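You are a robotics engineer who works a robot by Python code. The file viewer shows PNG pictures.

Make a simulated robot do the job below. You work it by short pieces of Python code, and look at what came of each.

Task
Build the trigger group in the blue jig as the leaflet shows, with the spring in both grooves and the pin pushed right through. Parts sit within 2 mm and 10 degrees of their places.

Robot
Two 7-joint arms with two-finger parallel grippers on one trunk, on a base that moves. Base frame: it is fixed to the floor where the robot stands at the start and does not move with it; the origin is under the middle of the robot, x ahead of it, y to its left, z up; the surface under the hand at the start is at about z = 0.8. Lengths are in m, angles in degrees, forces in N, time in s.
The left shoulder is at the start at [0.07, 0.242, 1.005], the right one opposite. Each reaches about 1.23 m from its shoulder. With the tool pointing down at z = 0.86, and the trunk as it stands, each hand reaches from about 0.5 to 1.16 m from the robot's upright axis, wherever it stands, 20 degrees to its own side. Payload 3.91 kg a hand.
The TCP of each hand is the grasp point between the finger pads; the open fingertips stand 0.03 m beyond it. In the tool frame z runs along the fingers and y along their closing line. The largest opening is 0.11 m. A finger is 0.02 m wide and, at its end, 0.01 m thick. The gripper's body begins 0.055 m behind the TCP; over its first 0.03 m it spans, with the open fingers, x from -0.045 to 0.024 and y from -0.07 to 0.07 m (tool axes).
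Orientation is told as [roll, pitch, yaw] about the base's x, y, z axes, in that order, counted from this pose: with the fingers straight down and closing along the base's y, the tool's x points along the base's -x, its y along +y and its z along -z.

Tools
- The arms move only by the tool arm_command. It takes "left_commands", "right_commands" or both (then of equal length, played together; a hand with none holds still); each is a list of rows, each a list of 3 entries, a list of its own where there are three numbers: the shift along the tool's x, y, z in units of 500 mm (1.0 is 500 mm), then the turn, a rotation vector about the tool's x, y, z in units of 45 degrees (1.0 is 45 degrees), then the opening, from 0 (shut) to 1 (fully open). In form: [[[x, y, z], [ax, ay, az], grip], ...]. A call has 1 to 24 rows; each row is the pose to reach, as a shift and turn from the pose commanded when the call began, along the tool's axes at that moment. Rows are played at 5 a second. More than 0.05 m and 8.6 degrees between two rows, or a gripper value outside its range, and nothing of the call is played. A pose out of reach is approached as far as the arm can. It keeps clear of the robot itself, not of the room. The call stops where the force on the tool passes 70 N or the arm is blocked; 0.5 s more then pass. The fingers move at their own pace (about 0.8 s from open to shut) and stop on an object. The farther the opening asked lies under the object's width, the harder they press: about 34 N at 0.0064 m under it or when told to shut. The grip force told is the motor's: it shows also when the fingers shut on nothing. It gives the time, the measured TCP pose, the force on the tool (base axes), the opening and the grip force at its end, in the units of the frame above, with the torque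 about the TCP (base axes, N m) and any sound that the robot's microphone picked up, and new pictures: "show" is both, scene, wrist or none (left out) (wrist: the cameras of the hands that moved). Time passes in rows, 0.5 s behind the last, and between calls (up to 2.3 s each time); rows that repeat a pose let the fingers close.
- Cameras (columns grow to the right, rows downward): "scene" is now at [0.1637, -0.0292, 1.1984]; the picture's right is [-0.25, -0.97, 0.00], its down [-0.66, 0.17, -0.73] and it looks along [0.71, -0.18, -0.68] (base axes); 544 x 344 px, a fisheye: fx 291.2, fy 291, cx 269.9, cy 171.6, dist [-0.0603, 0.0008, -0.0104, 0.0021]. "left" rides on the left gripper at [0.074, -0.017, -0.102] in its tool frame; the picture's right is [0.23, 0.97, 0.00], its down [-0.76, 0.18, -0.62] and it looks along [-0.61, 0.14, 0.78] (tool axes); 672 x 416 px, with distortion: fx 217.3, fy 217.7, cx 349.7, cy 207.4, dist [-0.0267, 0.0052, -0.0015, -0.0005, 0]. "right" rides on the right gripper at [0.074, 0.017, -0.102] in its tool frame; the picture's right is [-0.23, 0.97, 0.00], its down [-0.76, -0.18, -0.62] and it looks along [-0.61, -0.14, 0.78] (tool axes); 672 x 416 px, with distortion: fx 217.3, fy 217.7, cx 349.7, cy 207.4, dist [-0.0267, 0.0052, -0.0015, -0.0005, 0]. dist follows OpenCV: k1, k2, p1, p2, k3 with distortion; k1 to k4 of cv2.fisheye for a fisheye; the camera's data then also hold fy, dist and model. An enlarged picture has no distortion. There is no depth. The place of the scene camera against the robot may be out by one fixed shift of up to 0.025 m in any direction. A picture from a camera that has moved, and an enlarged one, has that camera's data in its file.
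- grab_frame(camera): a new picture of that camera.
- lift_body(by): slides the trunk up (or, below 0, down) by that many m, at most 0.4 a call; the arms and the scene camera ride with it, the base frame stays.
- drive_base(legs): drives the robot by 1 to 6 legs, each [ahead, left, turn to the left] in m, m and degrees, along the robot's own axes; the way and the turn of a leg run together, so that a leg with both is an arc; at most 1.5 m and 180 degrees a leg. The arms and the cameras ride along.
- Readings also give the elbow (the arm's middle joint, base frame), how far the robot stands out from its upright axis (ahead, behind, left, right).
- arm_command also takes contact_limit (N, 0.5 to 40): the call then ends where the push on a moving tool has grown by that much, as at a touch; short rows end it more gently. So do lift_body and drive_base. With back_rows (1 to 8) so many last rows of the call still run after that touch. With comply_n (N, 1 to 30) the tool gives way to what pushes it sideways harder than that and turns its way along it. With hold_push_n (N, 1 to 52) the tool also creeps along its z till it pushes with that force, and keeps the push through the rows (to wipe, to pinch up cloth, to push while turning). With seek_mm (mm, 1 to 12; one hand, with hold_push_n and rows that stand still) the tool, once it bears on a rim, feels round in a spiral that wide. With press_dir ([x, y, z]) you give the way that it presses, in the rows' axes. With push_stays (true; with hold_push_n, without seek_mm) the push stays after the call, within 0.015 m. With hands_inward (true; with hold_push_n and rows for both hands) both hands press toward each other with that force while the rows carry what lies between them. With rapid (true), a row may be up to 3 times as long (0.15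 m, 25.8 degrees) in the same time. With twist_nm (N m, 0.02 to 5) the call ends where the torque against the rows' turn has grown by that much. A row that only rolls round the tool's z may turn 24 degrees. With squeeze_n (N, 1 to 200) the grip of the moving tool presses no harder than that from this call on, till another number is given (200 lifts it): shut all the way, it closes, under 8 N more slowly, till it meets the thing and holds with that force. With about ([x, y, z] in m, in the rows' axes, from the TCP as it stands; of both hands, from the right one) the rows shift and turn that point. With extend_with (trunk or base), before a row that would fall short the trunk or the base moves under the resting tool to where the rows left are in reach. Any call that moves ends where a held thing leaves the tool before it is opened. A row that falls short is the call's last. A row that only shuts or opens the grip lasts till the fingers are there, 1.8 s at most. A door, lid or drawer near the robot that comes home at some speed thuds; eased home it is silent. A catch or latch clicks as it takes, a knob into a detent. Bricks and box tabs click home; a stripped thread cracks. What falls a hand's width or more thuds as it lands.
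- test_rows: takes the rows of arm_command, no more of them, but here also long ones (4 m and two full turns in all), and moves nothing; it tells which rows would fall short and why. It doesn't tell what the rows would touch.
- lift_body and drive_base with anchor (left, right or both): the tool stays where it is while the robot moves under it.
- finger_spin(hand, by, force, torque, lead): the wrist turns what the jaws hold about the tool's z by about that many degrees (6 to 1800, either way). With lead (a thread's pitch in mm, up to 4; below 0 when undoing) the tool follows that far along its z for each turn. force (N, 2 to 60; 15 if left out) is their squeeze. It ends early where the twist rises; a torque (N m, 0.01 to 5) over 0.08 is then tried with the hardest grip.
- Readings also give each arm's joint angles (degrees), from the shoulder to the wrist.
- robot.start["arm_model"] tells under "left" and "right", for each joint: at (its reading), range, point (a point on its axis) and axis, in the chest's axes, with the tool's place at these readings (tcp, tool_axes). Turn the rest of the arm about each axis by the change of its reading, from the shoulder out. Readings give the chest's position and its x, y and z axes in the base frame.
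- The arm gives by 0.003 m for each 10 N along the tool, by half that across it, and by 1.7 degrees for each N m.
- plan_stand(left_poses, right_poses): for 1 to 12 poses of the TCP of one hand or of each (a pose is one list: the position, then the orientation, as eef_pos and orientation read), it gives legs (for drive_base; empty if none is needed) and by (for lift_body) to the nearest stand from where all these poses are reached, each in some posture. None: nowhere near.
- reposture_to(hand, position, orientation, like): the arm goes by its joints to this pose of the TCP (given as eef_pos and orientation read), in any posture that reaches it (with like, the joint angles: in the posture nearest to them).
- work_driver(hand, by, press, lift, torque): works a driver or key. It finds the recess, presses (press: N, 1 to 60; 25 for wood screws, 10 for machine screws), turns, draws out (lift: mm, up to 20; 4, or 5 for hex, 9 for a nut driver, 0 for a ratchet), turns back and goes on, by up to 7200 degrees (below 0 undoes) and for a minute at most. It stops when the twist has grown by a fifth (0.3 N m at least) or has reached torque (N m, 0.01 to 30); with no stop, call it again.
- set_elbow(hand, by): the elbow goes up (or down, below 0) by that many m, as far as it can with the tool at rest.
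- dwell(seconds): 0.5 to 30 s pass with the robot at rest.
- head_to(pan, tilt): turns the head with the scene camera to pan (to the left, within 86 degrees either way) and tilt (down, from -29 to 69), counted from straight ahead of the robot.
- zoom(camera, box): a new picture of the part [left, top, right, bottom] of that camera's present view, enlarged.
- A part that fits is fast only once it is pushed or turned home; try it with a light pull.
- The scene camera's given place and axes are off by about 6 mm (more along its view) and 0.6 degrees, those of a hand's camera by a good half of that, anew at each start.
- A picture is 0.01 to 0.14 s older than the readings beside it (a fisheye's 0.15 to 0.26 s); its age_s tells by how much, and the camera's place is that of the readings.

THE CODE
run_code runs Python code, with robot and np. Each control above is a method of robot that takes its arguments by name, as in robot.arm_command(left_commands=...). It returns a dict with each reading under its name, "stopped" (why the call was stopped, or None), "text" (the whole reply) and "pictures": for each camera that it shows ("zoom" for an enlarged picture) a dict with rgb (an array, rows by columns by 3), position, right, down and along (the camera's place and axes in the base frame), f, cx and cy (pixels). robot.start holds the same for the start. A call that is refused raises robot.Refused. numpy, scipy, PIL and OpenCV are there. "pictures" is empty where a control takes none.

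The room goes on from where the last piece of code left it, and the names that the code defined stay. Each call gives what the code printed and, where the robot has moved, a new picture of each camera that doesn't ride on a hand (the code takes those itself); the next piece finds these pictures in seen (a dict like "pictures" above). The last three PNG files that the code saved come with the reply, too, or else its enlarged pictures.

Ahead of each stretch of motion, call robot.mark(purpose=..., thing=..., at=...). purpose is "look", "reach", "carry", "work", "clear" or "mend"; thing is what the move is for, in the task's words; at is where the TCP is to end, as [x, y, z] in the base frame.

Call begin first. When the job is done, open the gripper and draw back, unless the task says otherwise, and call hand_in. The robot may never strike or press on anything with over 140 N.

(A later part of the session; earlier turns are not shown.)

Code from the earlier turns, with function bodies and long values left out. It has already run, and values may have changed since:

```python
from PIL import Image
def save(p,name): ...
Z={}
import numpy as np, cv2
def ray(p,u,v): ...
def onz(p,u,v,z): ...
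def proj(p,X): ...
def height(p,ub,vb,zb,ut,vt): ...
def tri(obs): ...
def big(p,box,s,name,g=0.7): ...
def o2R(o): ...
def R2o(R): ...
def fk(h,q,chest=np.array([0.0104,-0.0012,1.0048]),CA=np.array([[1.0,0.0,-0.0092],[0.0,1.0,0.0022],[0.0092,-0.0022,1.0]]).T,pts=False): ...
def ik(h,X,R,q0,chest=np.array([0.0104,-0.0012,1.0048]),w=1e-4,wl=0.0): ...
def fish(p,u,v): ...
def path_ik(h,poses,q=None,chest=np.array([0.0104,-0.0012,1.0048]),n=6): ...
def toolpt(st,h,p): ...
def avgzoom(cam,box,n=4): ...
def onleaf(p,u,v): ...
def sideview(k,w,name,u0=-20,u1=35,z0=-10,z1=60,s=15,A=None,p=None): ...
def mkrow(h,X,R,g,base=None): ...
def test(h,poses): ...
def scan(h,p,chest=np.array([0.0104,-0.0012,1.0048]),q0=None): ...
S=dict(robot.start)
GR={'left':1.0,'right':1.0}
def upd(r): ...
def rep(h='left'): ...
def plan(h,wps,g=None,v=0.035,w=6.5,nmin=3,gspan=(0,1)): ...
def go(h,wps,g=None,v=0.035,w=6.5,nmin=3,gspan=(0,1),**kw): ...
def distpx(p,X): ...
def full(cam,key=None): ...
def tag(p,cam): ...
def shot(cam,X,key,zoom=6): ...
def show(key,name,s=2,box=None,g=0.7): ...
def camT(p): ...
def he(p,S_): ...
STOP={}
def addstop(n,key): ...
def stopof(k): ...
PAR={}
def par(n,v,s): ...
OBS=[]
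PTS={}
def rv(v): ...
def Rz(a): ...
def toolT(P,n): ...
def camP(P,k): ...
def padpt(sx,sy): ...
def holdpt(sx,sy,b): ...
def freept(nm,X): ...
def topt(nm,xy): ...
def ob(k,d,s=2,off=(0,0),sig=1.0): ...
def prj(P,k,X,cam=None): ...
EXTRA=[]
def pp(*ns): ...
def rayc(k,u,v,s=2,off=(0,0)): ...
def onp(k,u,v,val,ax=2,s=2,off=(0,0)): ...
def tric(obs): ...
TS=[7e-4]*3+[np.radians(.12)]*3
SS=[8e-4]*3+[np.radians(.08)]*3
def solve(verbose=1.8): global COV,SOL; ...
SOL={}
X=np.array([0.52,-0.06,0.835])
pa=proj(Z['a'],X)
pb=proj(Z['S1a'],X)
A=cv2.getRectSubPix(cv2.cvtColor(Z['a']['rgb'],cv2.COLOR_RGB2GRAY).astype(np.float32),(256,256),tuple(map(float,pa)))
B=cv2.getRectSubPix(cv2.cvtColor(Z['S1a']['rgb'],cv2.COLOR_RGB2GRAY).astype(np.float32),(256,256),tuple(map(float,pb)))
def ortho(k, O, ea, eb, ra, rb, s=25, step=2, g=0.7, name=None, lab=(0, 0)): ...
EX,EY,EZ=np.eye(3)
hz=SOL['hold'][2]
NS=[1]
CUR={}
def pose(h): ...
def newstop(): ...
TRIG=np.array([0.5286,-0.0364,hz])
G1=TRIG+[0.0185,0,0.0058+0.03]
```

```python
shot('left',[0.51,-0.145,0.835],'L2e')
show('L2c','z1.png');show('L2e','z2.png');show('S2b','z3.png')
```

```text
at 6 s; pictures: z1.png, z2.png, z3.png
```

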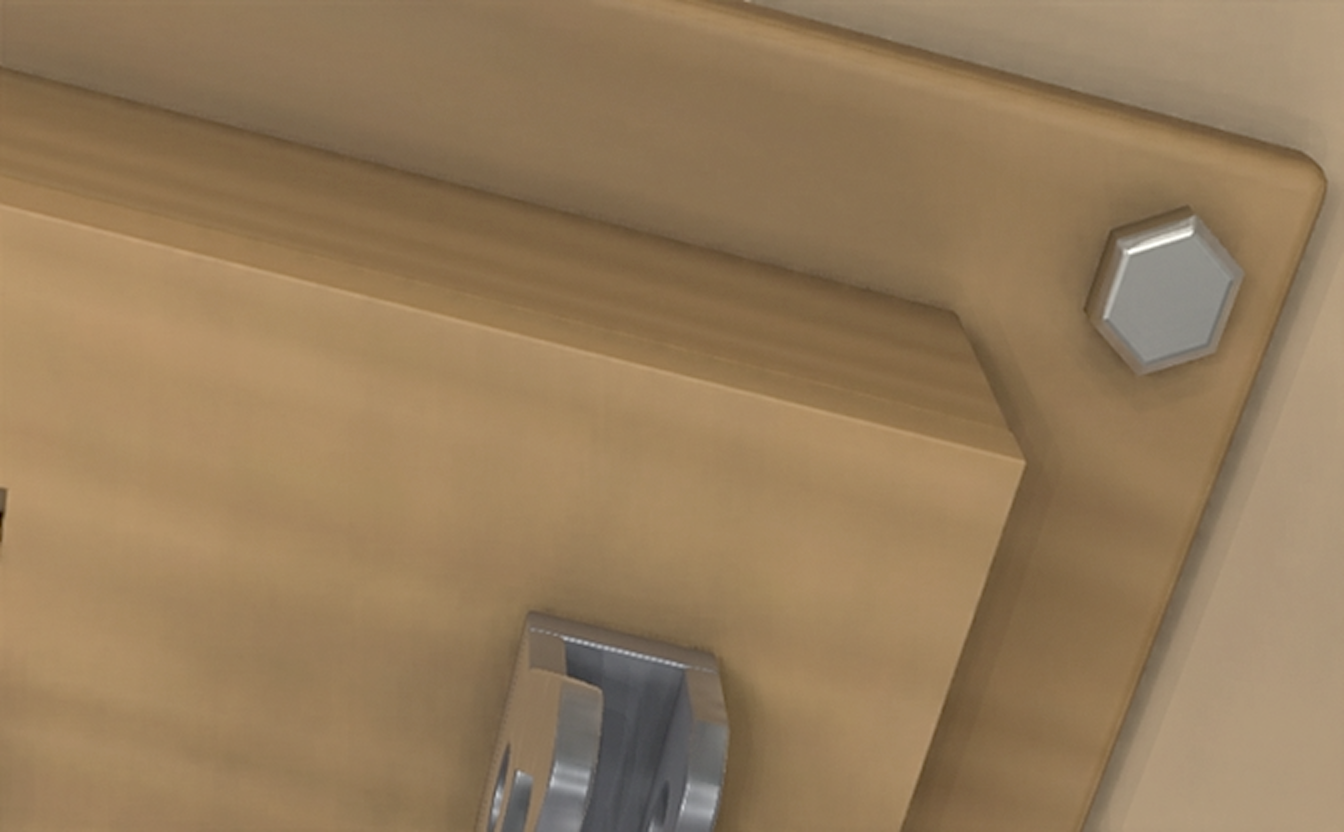

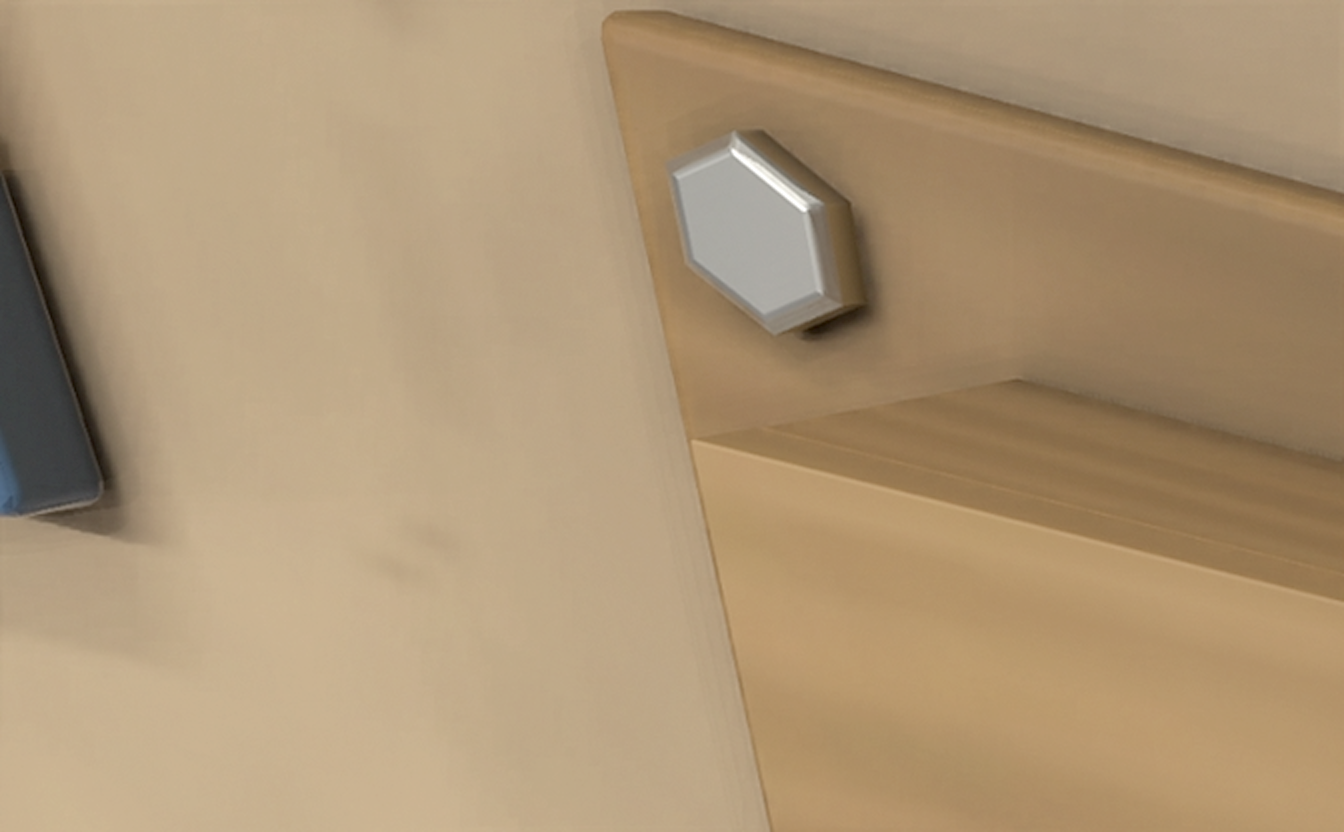

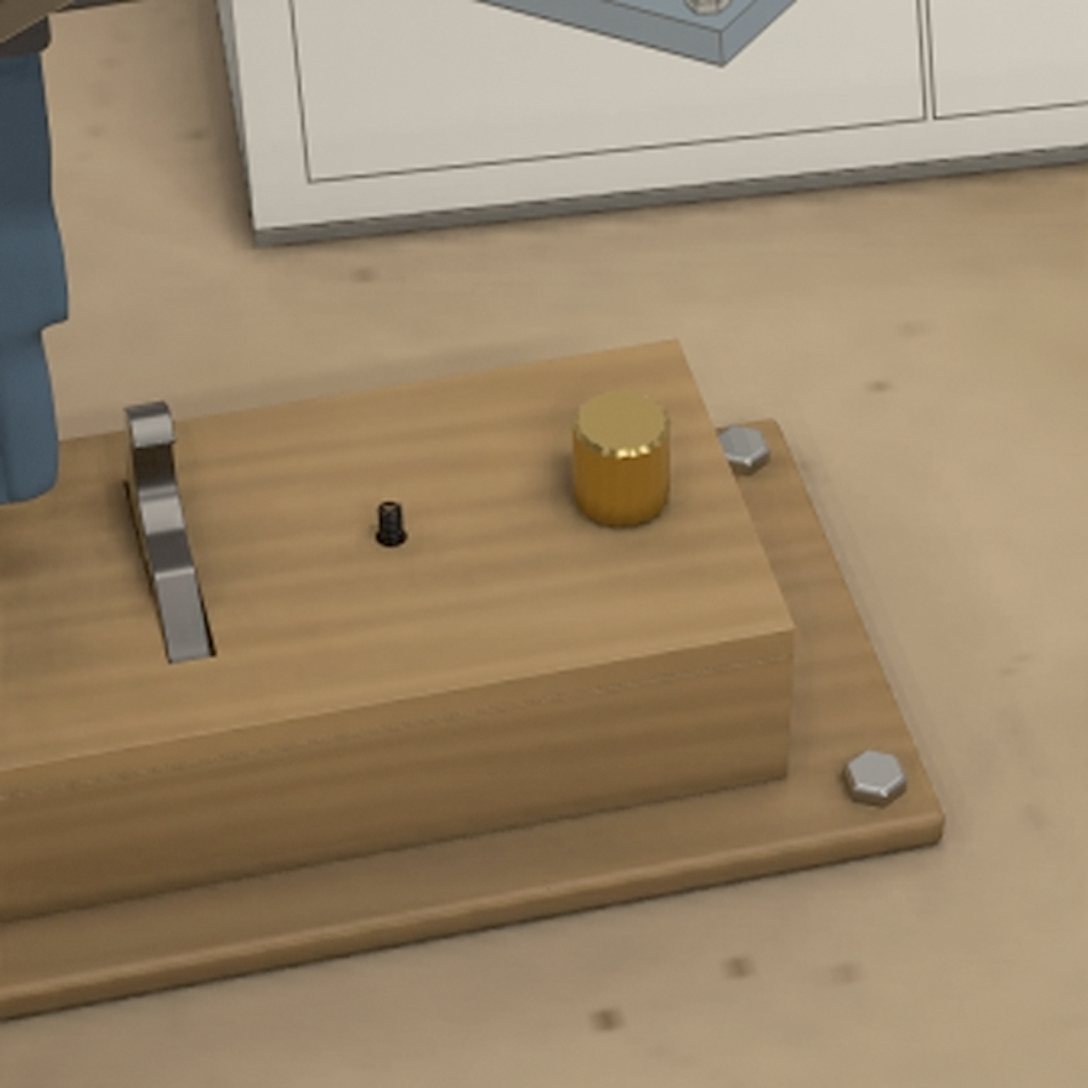

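```python
for nm in ['hNLb','hNRb','bNR']: freept(nm,[0.51,-0.02 if 'L' in nm else -0.15,0.807])
freept('tTp',[0.5543,-0.0322,0.8447]);freept('tTm',[0.5543,-0.0407,0.8446])
ob('L1a',{'tTp':(996,616),'tTm':(886,589)});ob('S1a',{'tTp':(398,452),'tTm':(463,442)});ob('S1b',{'bNR':(890,824)})
ob('L2a',{'pFm':(434,503),'pFp':(918,608),'tTp':(685,752),'tTm':(542,722)})
ob('L2b',{'sprT':(483,504),'slotM':(1041,277),'slotP':(1165,306)})
ob('L2c',{'hNL':(1025,462),'hNLb':(955,312),'bNL':(1168,296)})
ob('L2e',{'hNR':(693,440),'hNRb':(1017,379),'bNR':(750,233)})
ob('S2a',{'pFp':(317,496),'pFm':(517,462),'hNL':(323,764),'hNLb':(353,910),'bFL':(222,578),'bNL':(267,938),'slotP':(703,618),'slotM':(750,610),'sprT':(923,463),'tTp':(380,449),'tTm':(445,438)})
ob('S2b',{'hFR':(679,340),'hNR':(793,627),'hNRb':(786,777),'knobT':(621,420),'sprT':(390,507),'bNR':(875,771)})
solve();pp('het','her','sct','scr','pad','hold','sprT','knobT','slotP','slotM','t1','t2','s1','s2','tTp','tTm')
hz=SOL['hold'][2]
X,R=pose('left');print(X,R2o(R),'tip over holder',(X+R@[0,0,0.03])-[0,0,hz])
TRIG=(SOL['tTp']+SOL['tTm'])/2-[0.0257,0,0];TRIG[2]=hz;print(TRIG)
Image.fromarray(np.vstack([ortho('L2a',TRIG+[0,0,dz],EX,EY,(-14,30),(-8,8),s=28) for dz in (0.0,0.0033)])).save('z1.png')
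Image.fromarray(np.vstack([ortho('L2a',TRIG+[0,dy,0],EX,EZ,(-14,30),(-2,16),s=28) for dy in (-0.00525,0.0031)])).save('z2.png')
```

```text
rms 0.43 n 69
het [ 3.21 -1.51 -2.04] +- [0.55 0.39 0.51]
her [ 8.54 -2.28 -2.81] +- [2.23 3.87 1.6 ]
sct [-12.95  -3.52   7.5 ] +- [1.89 1.99 2.28]
scr [ 4.44  5.28 15.08] +- [2.69 4.28 3.21]
pad [ 9.67  0.8  30.01] +- [0.07 0.07 0.3 ]
hold [538.77 -84.51 834.05   2.77  29.78  65.63  27.  ] +- [   0.61    0.55    0.83    2.14    0.12    0.25 1000.  ]
sprT [ 538.86 -102.43  839.4 ] +- [0.61 0.57 0.84]
knobT [ 538.9  -134.26  848.04] +- [0.62 0.64 0.86]
slotP [522.29 -69.47] +- [0.59 0.53]
slotM [522.32 -75.84] +- [0.59 0.54]
t1 [ 0.08 -0.16 -1.15  1.9   0.2  -0.32] +- [0.53 0.51 0.53 1.61 1.84 1.54]
t2 [-0.06  0.16  1.12 -1.18 -0.47 -0.2 ] +- [0.53 0.51 0.53 1.66 1.89 1.54]
s1 [ 0.01  0.1   0.05 -0.11  0.03  0.09] +- [0.67 0.68 0.67 1.18 1.21 1.18]
s2 [-0.05 -0.11 -0.03  0.19  0.06  0.14] +- [0.67 0.68 0.67 1.18 1.21 1.18]
tTp [554.6  -32.42 843.37] +- [0.63 0.52 0.86]
tTm [554.59 -40.89 843.4 ] +- [0.63 0.52 0.86]
[ 0.5484 -0.0368  0.8816] [-0.1451  0.2212  0.0295] tip over holder [ 0.5483 -0.0369  0.0175]
[ 0.5289 -0.0367  0.8341]
at 6 s; pictures: z1.png, z2.png
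```

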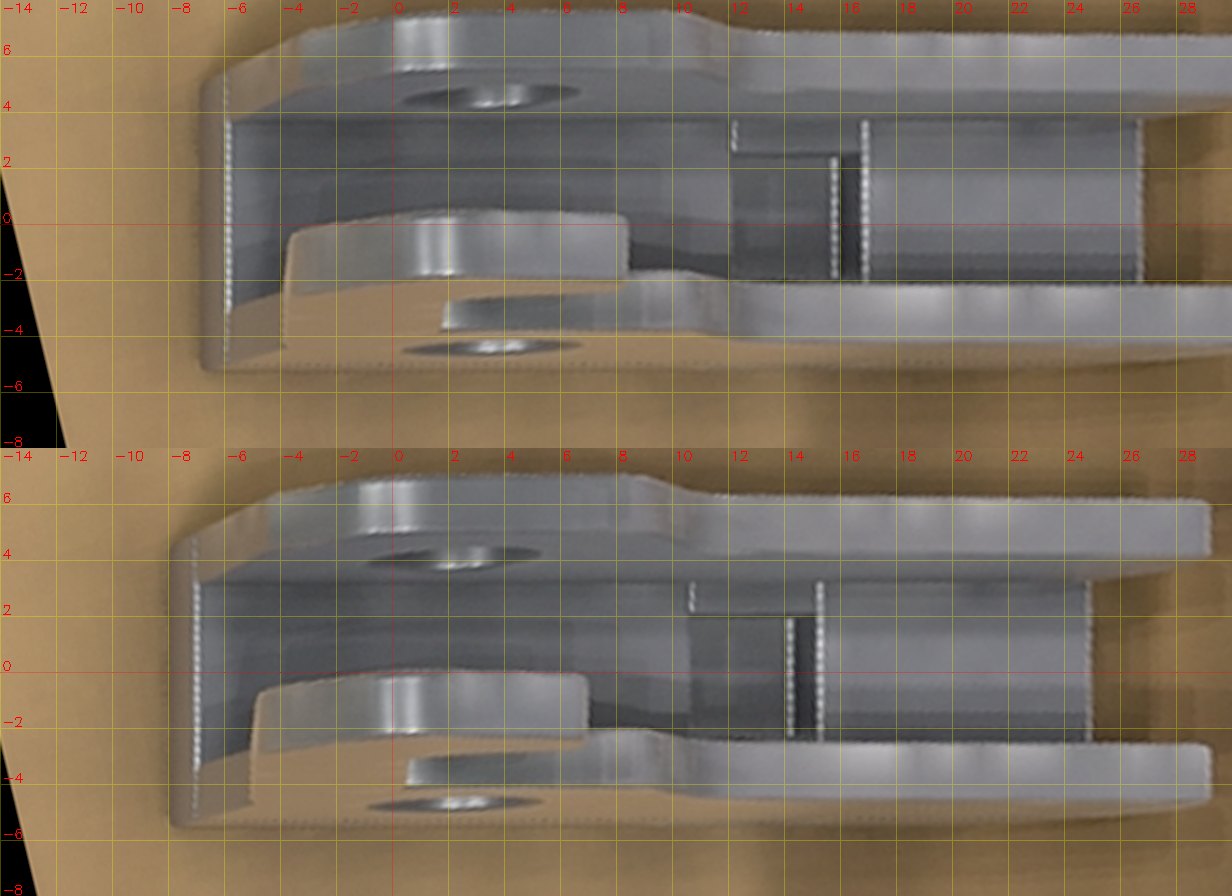

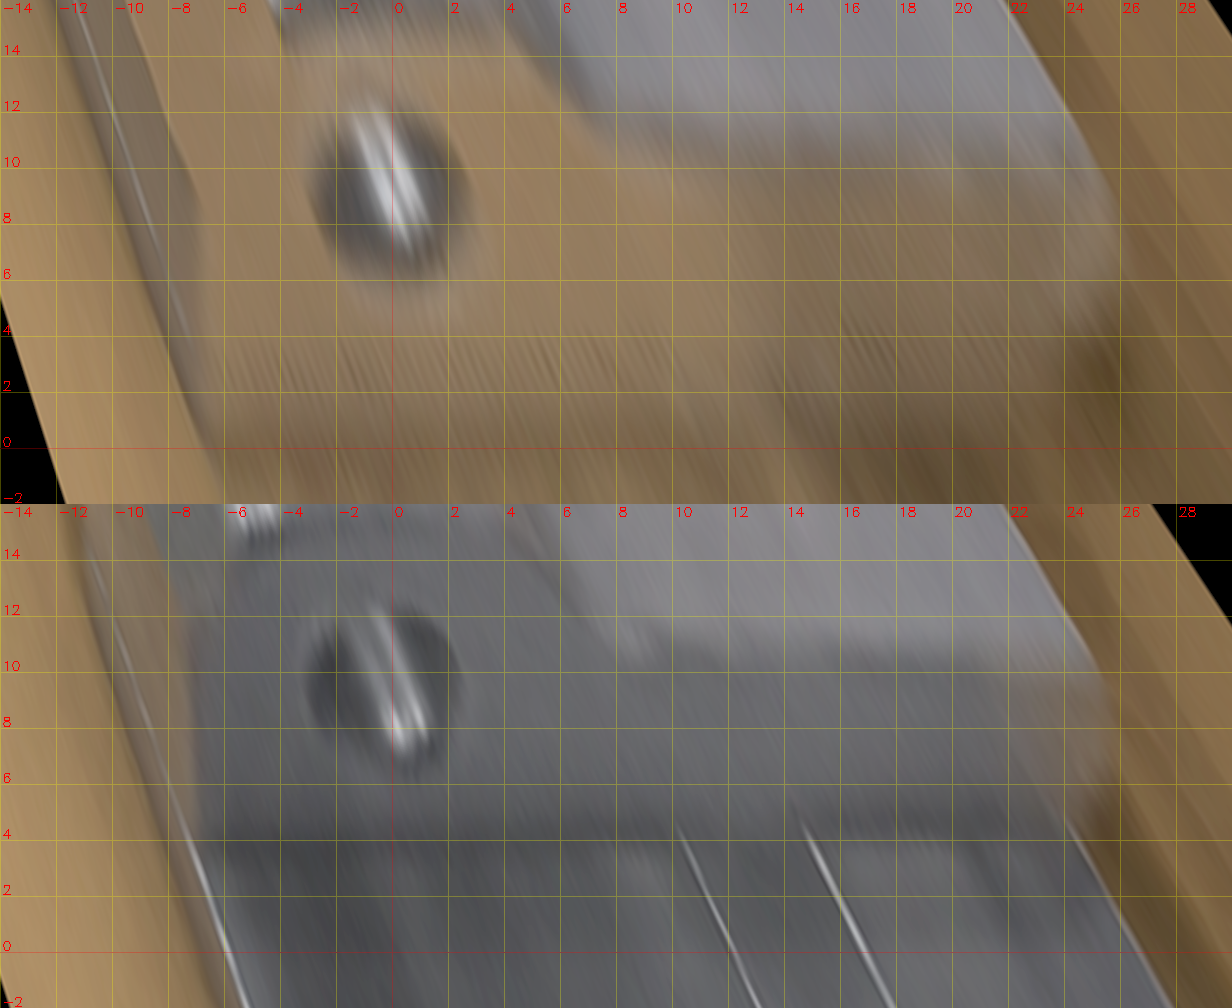

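```python
par('fs',[0,0],[1e-6,1e-6]);par('ws',[0],[1e-6])
def prj(P,k,X,cam=None):
    c,R=cam or camP(P,k);d=(np.array(X)-c)@R;p=Z[k];f=p['f']*(1+P['fs'][0 if p['cam']=='left' else 1])
    return np.stack([p['cx']+f*d[...,0]/d[...,2],p['cy']+f*d[...,1]/d[...,2]],-1)
def padpt(sx,sy):
    def f(P,n):
        X,R=toolT(P,n);a=P['pad'];return X+R@np.array([sx*a[0],sy*(STOP[n]['w']/2*(1+P['ws'][0])+a[1]),a[2]])
    return f
for nm,sx,sy in [('pFm',1,-1),('pRm',-1,-1),('pFp',1,1),('pRp',-1,1)]: PTS[nm]=padpt(sx,sy)
for a,b in [(0.02,1e-6),(1e-6,0.03),(1e-6,1e-6)]:
    par('fs',[0,0],[a,a]);par('ws',[0],[b]);solve();pp('fs','ws','het','hold','t1','t2')
    X,R=pose('left');print('tip rel trigger tail',(X+R@[0,0,0.03])-(SOL['tTp']+SOL['tTm'])/2)
print({k:S[k] for k in ['chest position','chest axes','robot x, y, heading']},Z['S2a']['position'])
```

```text
rms 0.44 n 69
fs [ 0.45 -3.67] +- [ 6.63 12.56]
ws [0.] +- [0.]
het [ 3.28 -1.51 -2.09] +- [1.   0.43 0.81]
hold [538.78 -84.51 834.08   2.75  29.78  65.62  27.  ] +- [   0.64    0.55    0.84    2.14    0.14    0.25 1000.  ]
t1 [ 0.07 -0.16 -1.15  1.89  0.17 -0.32] +- [0.56 0.51 0.54 1.62 1.84 1.55]
t2 [-0.04  0.17  1.12 -1.18 -0.47 -0.19] +- [0.56 0.51 0.54 1.67 1.89 1.54]
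tip rel trigger tail [-0.0063 -0.0002  0.0082]
rms 0.43 n 69
fs [-0. -0.] +- [0. 0.]
ws [11.64] +- [9.81]
het [ 4.07 -1.74 -3.53] +- [0.9  0.45 1.35]
hold [538.52 -85.04 833.49   2.79  30.1   66.32  27.  ] +- [   0.65    0.7     0.94    2.14    0.29    0.62 1000.  ]
t1 [ 0.21 -0.14 -0.72  1.87  0.23 -0.35] +- [0.54 0.51 0.63 1.61 1.84 1.54]
t2 [-0.18  0.15  0.7  -1.09 -0.5  -0.17] +- [0.54 0.51 0.63 1.66 1.89 1.54]
tip rel trigger tail [-0.0063 -0.0002  0.0082]
rms 0.43 n 69
fs [ 0. -0.] +- [0. 0.]
ws [0.] +- [0.]
het [ 3.21 -1.51 -2.04] +- [0.55 0.39 0.51]
hold [538.77 -84.51 834.05   2.77  29.78  65.63  27.  ] +- [   0.61    0.55    0.83    2.14    0.12    0.25 1000.  ]
t1 [ 0.08 -0.16 -1.15  1.9   0.2  -0.32] +- [0.53 0.51 0.53 1.61 1.84 1.54]
t2 [-0.06  0.16  1.12 -1.18 -0.47 -0.2 ] +- [0.53 0.51 0.53 1.66 1.89 1.54]
tip rel trigger tail [-0.0063 -0.0002  0.0082]
{'chest position': [0.0076, -0.0028, 1.0065], 'chest axes': [[1.0, 0.0, -0.008], [0.0, 1.0, 0.0025], [0.008, -0.0025, 1.0]], 'robot x, y, heading': [-0.0037, -0.0015, -0.2]} [ 0.1623 -0.0295  1.2014]
at 6 s; pictures: none, as the robot has not moved
```

```python
par('ws',[0],[0.005]);solve()
hz=SOL['hold'][2];TRIG=(SOL['tTp']+SOL['tTm'])/2-[0.0257,0,0];TRIG[2]=hz
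G1=TRIG+[0.0185,0,0.0060+0.03]
go('left',[(G1,[0,0,0])],v=0.005)
n=newstop()
shot('left',TRIG+[0.008,0,0.008],'L3a');shot('left',[0.535,-0.09,0.835],'L3b');shot('left',[0.513,-0.035,0.835],'L3c');shot('scene',TRIG+[0.01,-0.02,0.01],'S3a')
# automatic point tracking: warp the patch of an earlier view into the new one and correlate
def gray(k): return cv2.cvtColor(Z[k]['rgb'],cv2.COLOR_RGB2GRAY).astype(np.float32)
def track(k,nm,r=14,sr=28,ref=None,add=True,nrm=EZ,thr=0.8):
    n=stopof(k);X=PTS[nm](SOL,n);uv=prj(SOL,k,X);Hh,W=Z[k]['rgb'].shape[:2]
    if not(r<uv[0]<W-r and r<uv[1]<Hh-r): return None
    best=None;c,_=camP(SOL,k)
    for k0,nm0,uv0,sg in OBS:
        if nm0!=nm or k0==k or Z[k0]['cam']!=Z[k]['cam'] or (ref and k0!=ref): continue
        n0=stopof(k0);X0=PTS[nm](SOL,n0);c0,_=camP(SOL,k0)
        d=np.linalg.norm((c0-X0)-(c-X))
        if best is None or d<best[0]: best=(d,k0,uv0,X0)
    if best is None: return None
    _,k0,uv0,X0=best
    e1=np.cross(nrm,[0.3,0.5,0.81]);e1/=np.linalg.norm(e1);e2=np.cross(nrm,e1)
    if nm[0]=='p': A=np.eye(2)*Z[k0]['f']/Z[k]['f']
    else:
        J=np.c_[prj(SOL,k,X+1e-3*e1)-uv,prj(SOL,k,X+1e-3*e2)-uv];p0=prj(SOL,k0,X0);J0=np.c_[prj(SOL,k0,X0+1e-3*e1)-p0,prj(SOL,k0,X0+1e-3*e2)-p0];A=J0@np.linalg.inv(J)
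    g=np.stack(np.meshgrid(np.arange(-r,r+1),np.arange(-r,r+1)),-1)@A.T+uv0
    T=cv2.remap(gray(k0),g[...,0].astype(np.float32),g[...,1].astype(np.float32),cv2.INTER_CUBIC,borderMode=cv2.BORDER_REPLICATE)
    ui=np.round(uv);Wn=cv2.getRectSubPix(gray(k),(2*(r+sr)+1,)*2,tuple(map(float,ui)))
    Cc=cv2.matchTemplate(Wn,T,cv2.TM_CCOEFF_NORMED);j,i=np.unravel_index(Cc.argmax(),Cc.shape)
    if Cc.max()<thr or not(0<i<2*sr and 0<j<2*sr): return None
    di=(Cc[j,i-1]-Cc[j,i+1])/(2*(Cc[j,i-1]-2*Cc[j,i]+Cc[j,i+1]));dj=(Cc[j-1,i]-Cc[j+1,i])/(2*(Cc[j-1,i]-2*Cc[j,i]+Cc[j+1,i]))
    m=ui+[i-sr+di,j-sr+dj]
    if add: OBS.append((k,nm,m,1.0))
    return m,m-uv,Cc.max(),k0
def trackall(ks,names,**kw):
    for k in ks:
        for nm in names:
            t=track(k,nm,**kw)
            if t: print(k,nm,'shift',t[1].round(1),'ncc %.2f'%t[2],t[3])
trackall(['L3a','L3b','L3c','S3a'],['pFm','pFp','tTp','tTm','sprT','slotM','slotP','hNL','hNLb','bNL','bFL'])
show('L3a','z1.png');show('S3a','z2.png')
```

```text
rms 0.43 n 69
t 6.8 stop None pos [0.5467, -0.0362, 0.8707] ori [0.0, 0.1, -0.1] F [-0.8, -0.3, 0.7] T [0.0, 0.03, 0.01] w 0.0242 gf 0.1 q [94.7, 28.3, -87.7, 125.1, 95.6, -91.2, 96.9]
  | left joints allow a turn about the tool's z of: [260.0, -120.0]
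stop 3 cam-derived [ 0.5464 -0.037   0.8698] [-0.03  0.21 -0.09] reading [0.5467, -0.0362, 0.8707] [0.0, 0.1, -0.1]
L3a pFp shift [-9.8  1.9] ncc 0.87 L2a
L3a tTp shift [-0.1 -0. ] ncc 0.96 L2a
L3a tTm shift [-0.1 -0. ] ncc 0.98 L2a
L3b sprT shift [-3.2 -4. ] ncc 0.99 L2b
L3b slotM shift [-1.7 -3.8] ncc 1.00 L2b
L3b slotP shift [-0.8 -3.8] ncc 0.99 L2b
L3c hNL shift [ 2.6 -2.3] ncc 0.98 L2c
L3c hNLb shift [ 3.2 -2.9] ncc 0.99 L2c
S3a pFm shift [-9.  13.7] ncc 0.84 S2a
S3a pFp shift [-3.2 10.9] ncc 0.84 S2a
S3a tTp shift [-0.4 -0.3] ncc 0.97 S2a
S3a tTm shift [ 0.3 -0.4] ncc 0.98 S2a
S3a sprT shift [-0.1 -0. ] ncc 0.99 S2a
S3a slotM shift [-0.5 -0.2] ncc 0.96 S2a
S3a slotP shift [ 0.2 -0.8] ncc 0.97 S2a
S3a hNL shift [0.1 1.1] ncc 1.00 S2a
S3a hNLb shift [-0.6 -0. ] ncc 0.99 S2a
S3a bNL shift [-0.3 -0.1] ncc 0.99 S2a
S3a bFL shift [-0.3 -0.1] ncc 0.99 S2a
at 7 s; pictures: scene, z1.png, z2.png
```

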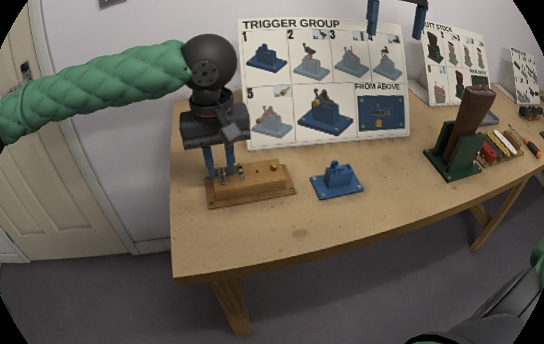

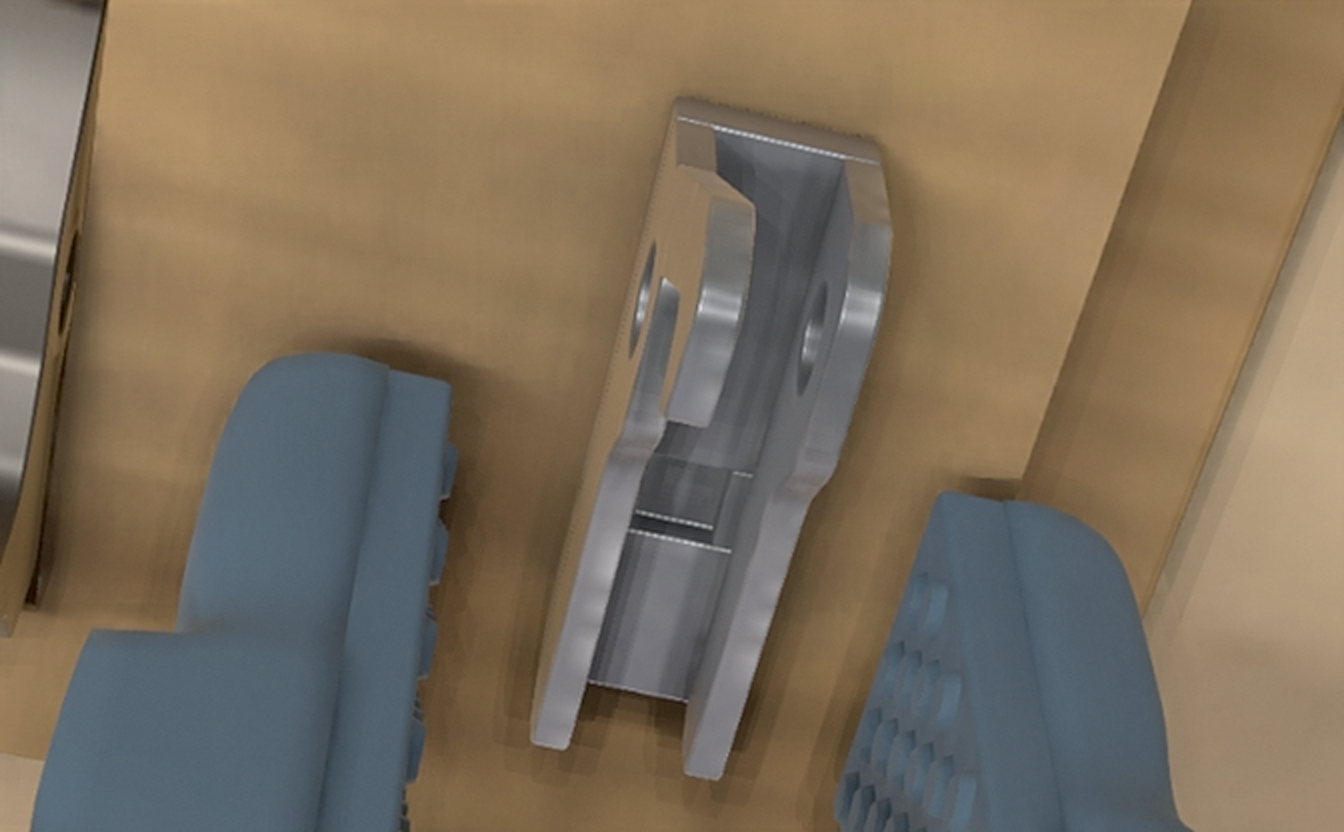

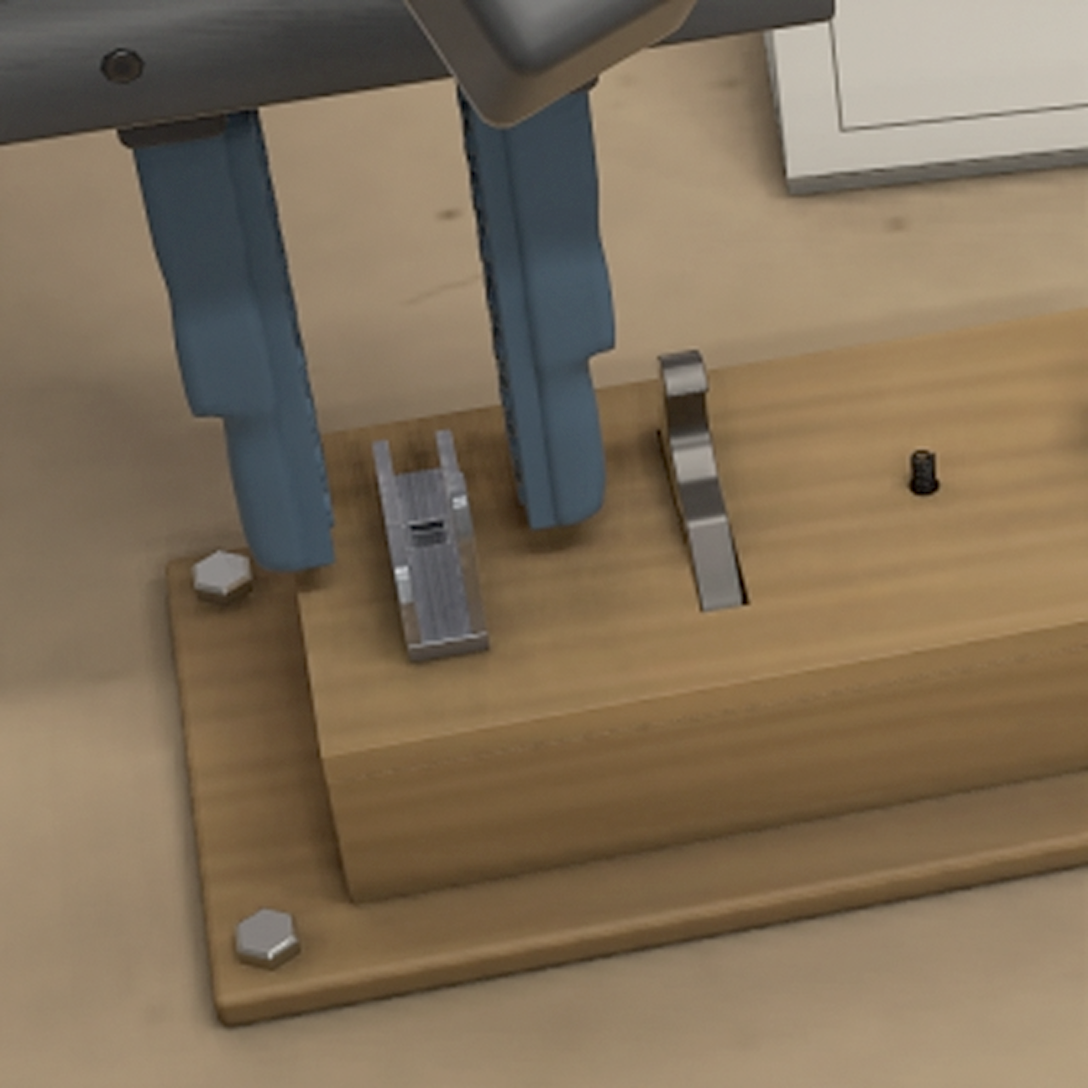

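```python
OBS[:]=[o for o in OBS if not(o[0] in('L3a','S3a') and o[1][0]=='p')]
ob('L3a',{'pFm':(451,383),'pFp':(941,490)});ob('S3a',{'pFp':(333,562),'pFm':(530,529)})
solve();pp('t1','t2','t3','het','hold')
hz=SOL['hold'][2];TRIG=(SOL['tTp']+SOL['tTm'])/2-[0.0257,0,0];TRIG[2]=hz
X,R=pose('left');print(X,R2o(R),'tip rel pivot/holder',(X+R@[0,0,0.03])-TRIG)
print('moved',toolT(SOL,3)[0]-toolT(SOL,2)[0])
```

```text
rms 0.42 n 89
t1 [-0.03 -0.2  -0.78  2.19  0.43 -0.85] +- [0.47 0.43 0.51 1.56 1.8  1.38]
t2 [-0.26  0.11  1.35 -0.66 -0.27 -0.71] +- [0.42 0.41 0.44 1.59 1.84 1.37]
t3 [ 0.32  0.09 -0.39 -0.75 -0.42  1.08] +- [0.44 0.42 0.46 1.87 1.94 1.52]
het [ 3.28 -1.45 -2.17] +- [0.61 0.38 0.74]
hold [538.63 -84.61 834.02   2.08  29.84  65.78  27.  ] +- [   0.49    0.49    0.68    1.93    0.16    0.33 1000.  ]
[ 0.5468 -0.0369  0.8694] [-0.0741  0.191  -0.0302] tip rel pivot/holder [ 0.0179 -0.0003  0.0054]
moved [-0.0014 -0.     -0.0124]
at 7 s; pictures: none, as the robot has not moved
```

```python
X,R=pose('left')
robot.mark(purpose='reach',thing='trigger',at=list(X+[0.0005,0.0003,0.0005]))
row=mkrow('left',X+[0.0005,0.0003,0.0005],R,0.0,base=(X,R))
upd(robot.arm_command(left_commands=[row]*6,squeeze_n=15));GR['left']=0;rep()
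n=newstop()
shot('left',TRIG+[0.008,0,0.008],'L4a');shot('left',[0.535,-0.09,0.835],'L4b');shot('left',[0.513,-0.035,0.835],'L4c');shot('scene',TRIG+[0.01,-0.02,0.01],'S4a');shot('scene',[0.505,-0.25,0.835],'S4c')
trackall(['L4b','L4c','S4a'],['sprT','slotM','slotP','hNL','hNLb','bNL','bFL'])
show('L4a','z1.png');show('S4c','z2.png');show('L1e','z3.png')
```

```text
t 9.2 stop None pos [0.5478, -0.036, 0.8696] ori [0.1, 0.0, -0.1] F [0.7, 0.6, -0.3] T [-0.03, 0.04, 0.02] w 0.0096 gf 18.5 q [94.8, 28.3, -87.7, 125.0, 95.6, -91.3, 96.8]
  | left joints allow a turn about the tool's z of: [260.0, -120.0]
stop 4 cam-derived [ 0.5462 -0.0369  0.8692] [ 0.03  0.08 -0.09] reading [0.5478, -0.036, 0.8696] [0.1, 0.0, -0.1]
L4b sprT shift [  0.6 -14.4] ncc 0.98 L3b
L4b slotM shift [  1.8 -14.5] ncc 0.99 L3b
L4b slotP shift [  2.6 -14.7] ncc 0.99 L3b
L4c hNL shift [  3.9 -13.8] ncc 0.99 L3c
L4c hNLb shift [  3.  -12.6] ncc 0.99 L3c
S4a sprT shift [0.2 0. ] ncc 0.99 S2a
S4a slotM shift [-0.2 -0.1] ncc 0.96 S2a
S4a slotP shift [ 0.5 -0.8] ncc 0.98 S2a
S4a hNL shift [0.4 0.8] ncc 1.00 S2a
S4a hNLb shift [-0.1 -0.1] ncc 0.99 S2a
S4a bNL shift [ 0.  -0.1] ncc 0.99 S2a
S4a bFL shift [ 0.1 -0.1] ncc 0.99 S2a
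at 9 s; pictures: scene, z1.png, z2.png, z3.png
```

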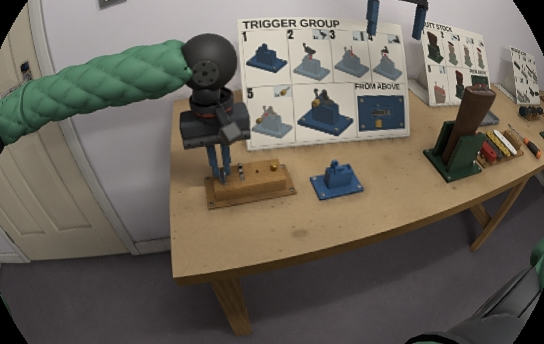

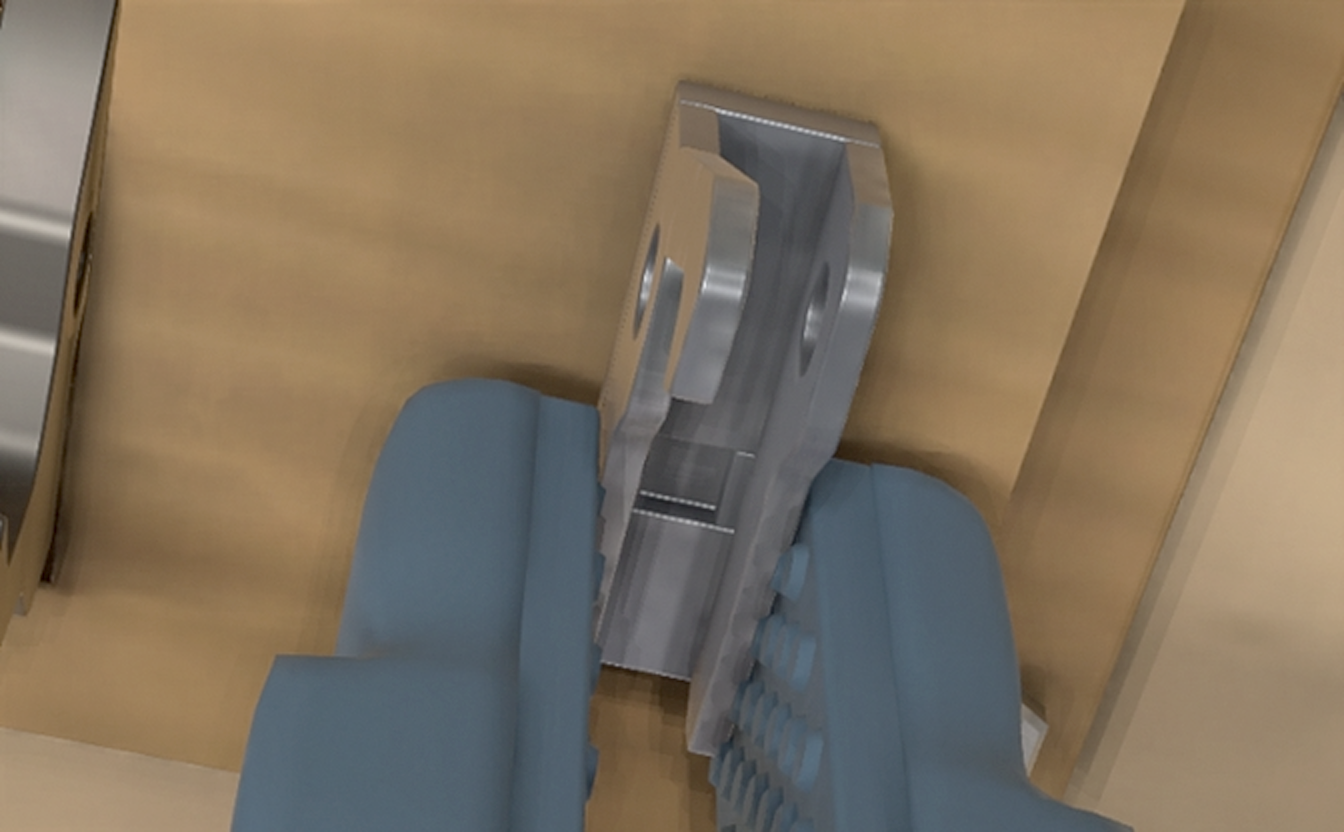

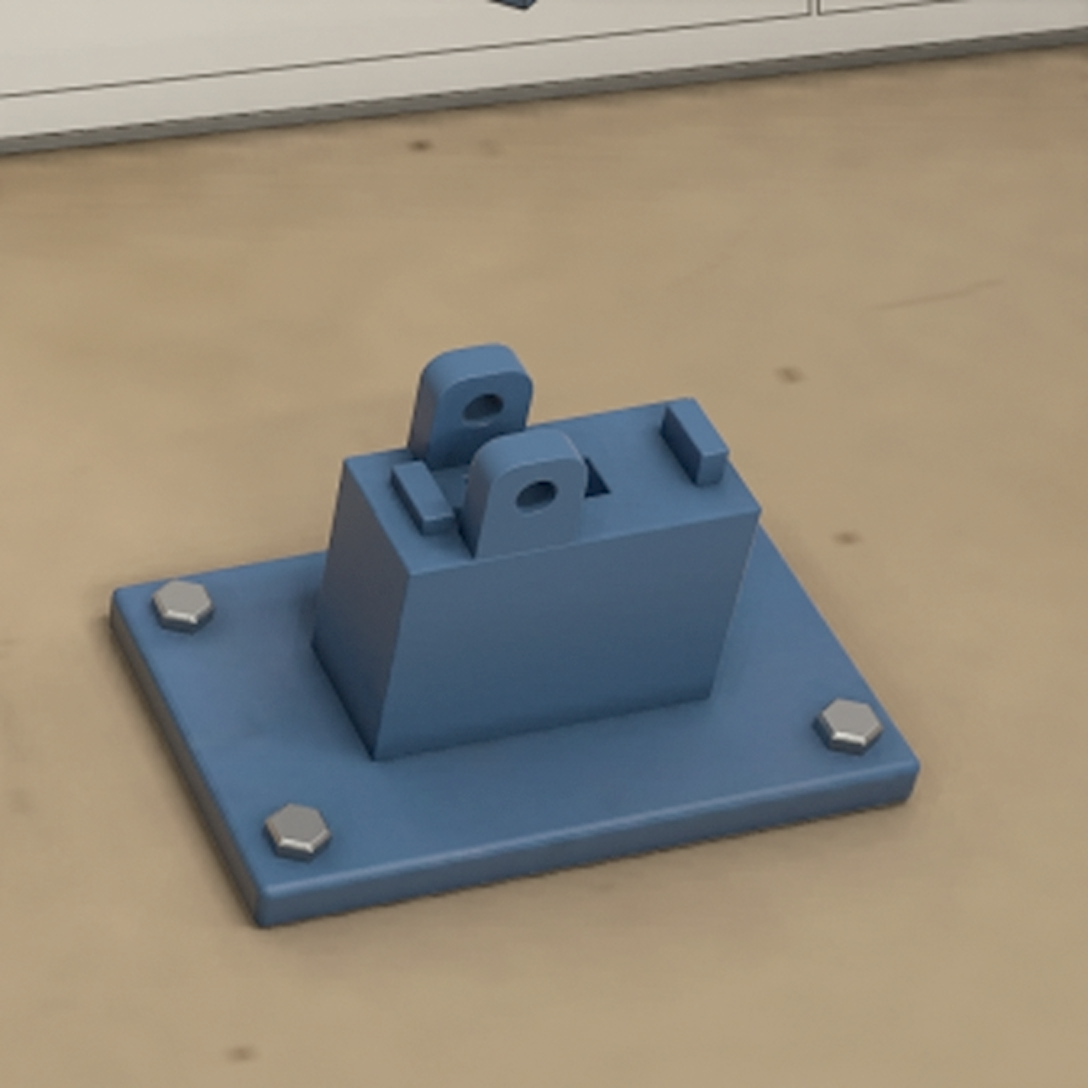

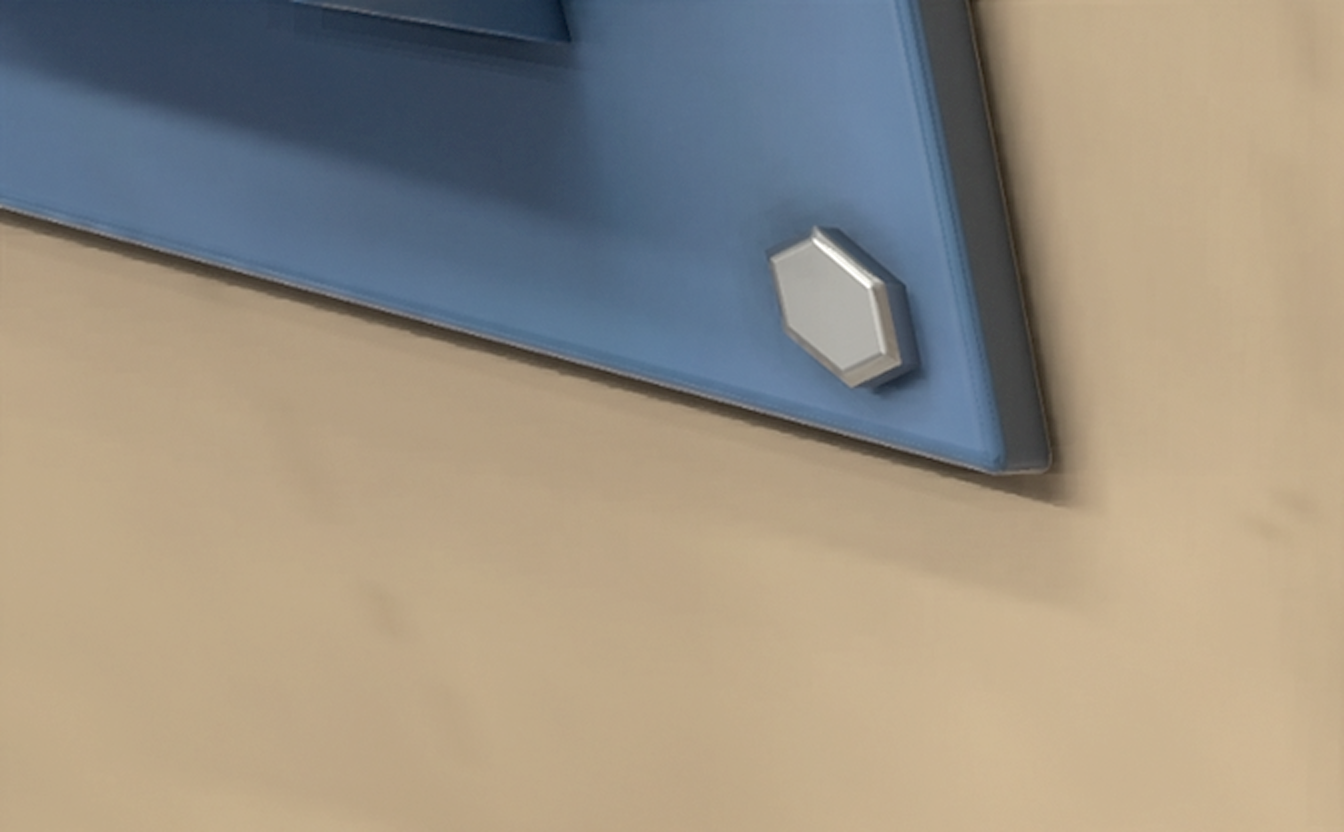

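```python
par('jig',[0.49,-0.24,0.842,0],1.0)
JD=dict(u0=-15.8,u1=33.2,bw=11.55,H=33.7,eu=6.85,hh=9.2,ew=5.75,et=15.6,f0=-11.7,f1=-7.5,fw=5.5,fh=3,r0=26,r1=30.3,rw=5.5,rh=5.2,s0=-1,s1=14.5,sw=3.5)
JN=list(JD);par('jd',[JD[k]/1000 for k in JN],0.001)
def jigT(P): return P['jig'][:3],Rz(P['jig'][3]-np.pi/2)
def jpt(expr):
    code=compile(expr,'','eval')
    def f(P,n):
        O,R=jigT(P);return O+R@np.array(eval(code,{},dict(zip(JN,P['jd']))))
    return f
JE={'jFf':'u0,bw,0','jFn':'u0,-bw,0','jRn':'u1,-bw,0','jRf':'u1,bw,0','jFfb':'u0,bw,-H','jFnb':'u0,-bw,-H','jRnb':'u1,-bw,-H','jHn':'0,-bw,hh','jHfi':'0,ew,hh','jHni':'0,-ew,hh','jHf':'0,bw,hh',
'jEnF':'-eu,-bw,0','jEnR':'eu,-bw,0','jEfF':'-eu,bw,0','jEfFi':'-eu,ew,0','jEnFi':'-eu,-ew,0','jr0n':'r0,-rw,rh','jr1n':'r1,-rw,rh','jr0f':'r0,rw,rh','jr1f':'r1,rw,rh','jr0nb':'r0,-rw,0','jr0fb':'r0,rw,0',
'jf0n':'f0,-fw,fh','jf1n':'f1,-fw,fh','jf0f':'f0,fw,fh','jf1f':'f1,fw,fh','jf0nb':'f0,-fw,0','jf0fb':'f0,fw,0','js1n':'s1,-sw,0','js1f':'s1,sw,0','js0n':'s0,-sw,0','js0f':'s0,sw,0'}
for k,e in JE.items(): PTS[k]=jpt(e)
par('jb',[-0.0303,0.0477,0.022,-0.031],0.003)
def jb(i,sw):
    def f(P,n):
        O,R=jigT(P);return O+R@np.array([P['jb'][i],sw*P['jb'][2],P['jb'][3]])
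    return f
PTS['jbFf']=jb(0,1);PTS['jbFn']=jb(0,-1);PTS['jbRn']=jb(1,-1);PTS['jbRf']=jb(1,1)
ob('S4c',{'jFf':(345,459),'jFn':(411,574),'jRn':(761,509),'jRf':(693,397),'jFfb':(313,646),'jFnb':(376,759),'jRnb':(710,696),'jHn':(536,493),'jEnF':(476,558),'jHfi':(483,407),'jr0n':(703,455),'jr1n':(727,451),'jr0f':(667,403),'jr0nb':(698,486),'jbFf':(183,601),'jbFn':(297,826),'jbRn':(848,719),'js1n':(610,492)})
ob('L1e',{'jbFf':(827,305),'jFfb':(571,42)})
solve();pp('jig','t4','jb');print(dict(zip(JN,(SOL['jd']*1000).round(2))))
hz=SOL['hold'][2];TRIG=(SOL['tTp']+SOL['tTm'])/2-[0.0257,0,0];TRIG[2]=hz
X,R=pose('left');print(X,R2o(R),'tip rel pivot/holder',(X+R@[0,0,0.03])-TRIG)
Image.fromarray(np.vstack([ortho('L4a',TRIG+[0,0,dz],EX,EY,(-14,30),(-8,8),s=28) for dz in (0.0,0.0033)])).save('z1.png')
```

```text
rms 0.47 n 121
   S4c jRf [-1.9  0.4]
jig [ 498.82 -244.18  842.65    0.92] +- [0.63 1.11 0.82 4.26]
t4 [ 0.93  0.05  0.36  0.1  -0.25  0.88] +- [0.38 0.36 0.4  1.87 1.94 1.46]
jb [-31.05  48.37  21.71 -33.19] +- [0.33 0.47 0.18 0.35]
{'u0': np.float64(-15.89), 'u1': np.float64(33.74), 'bw': np.float64(11.14), 'H': np.float64(35.73), 'eu': np.float64(6.72), 'hh': np.float64(10.16), 'ew': np.float64(6.06), 'et': np.float64(15.6), 'f0': np.float64(-11.7), 'f1': np.float64(-7.5), 'fw': np.float64(5.5), 'fh': np.float64(3.0), 'r0': np.float64(26.87), 'r1': np.float64(30.22), 'rw': np.float64(5.33), 'rh': np.float64(5.65), 's0': np.float64(-1.0), 's1': np.float64(15.44), 'sw': np.float64(3.53)}
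[ 0.5471 -0.0368  0.8696] [ 0.0379  0.061  -0.0412] tip rel pivot/holder [ 0.0187 -0.0001  0.0056]
at 9 s; pictures: z1.png
```

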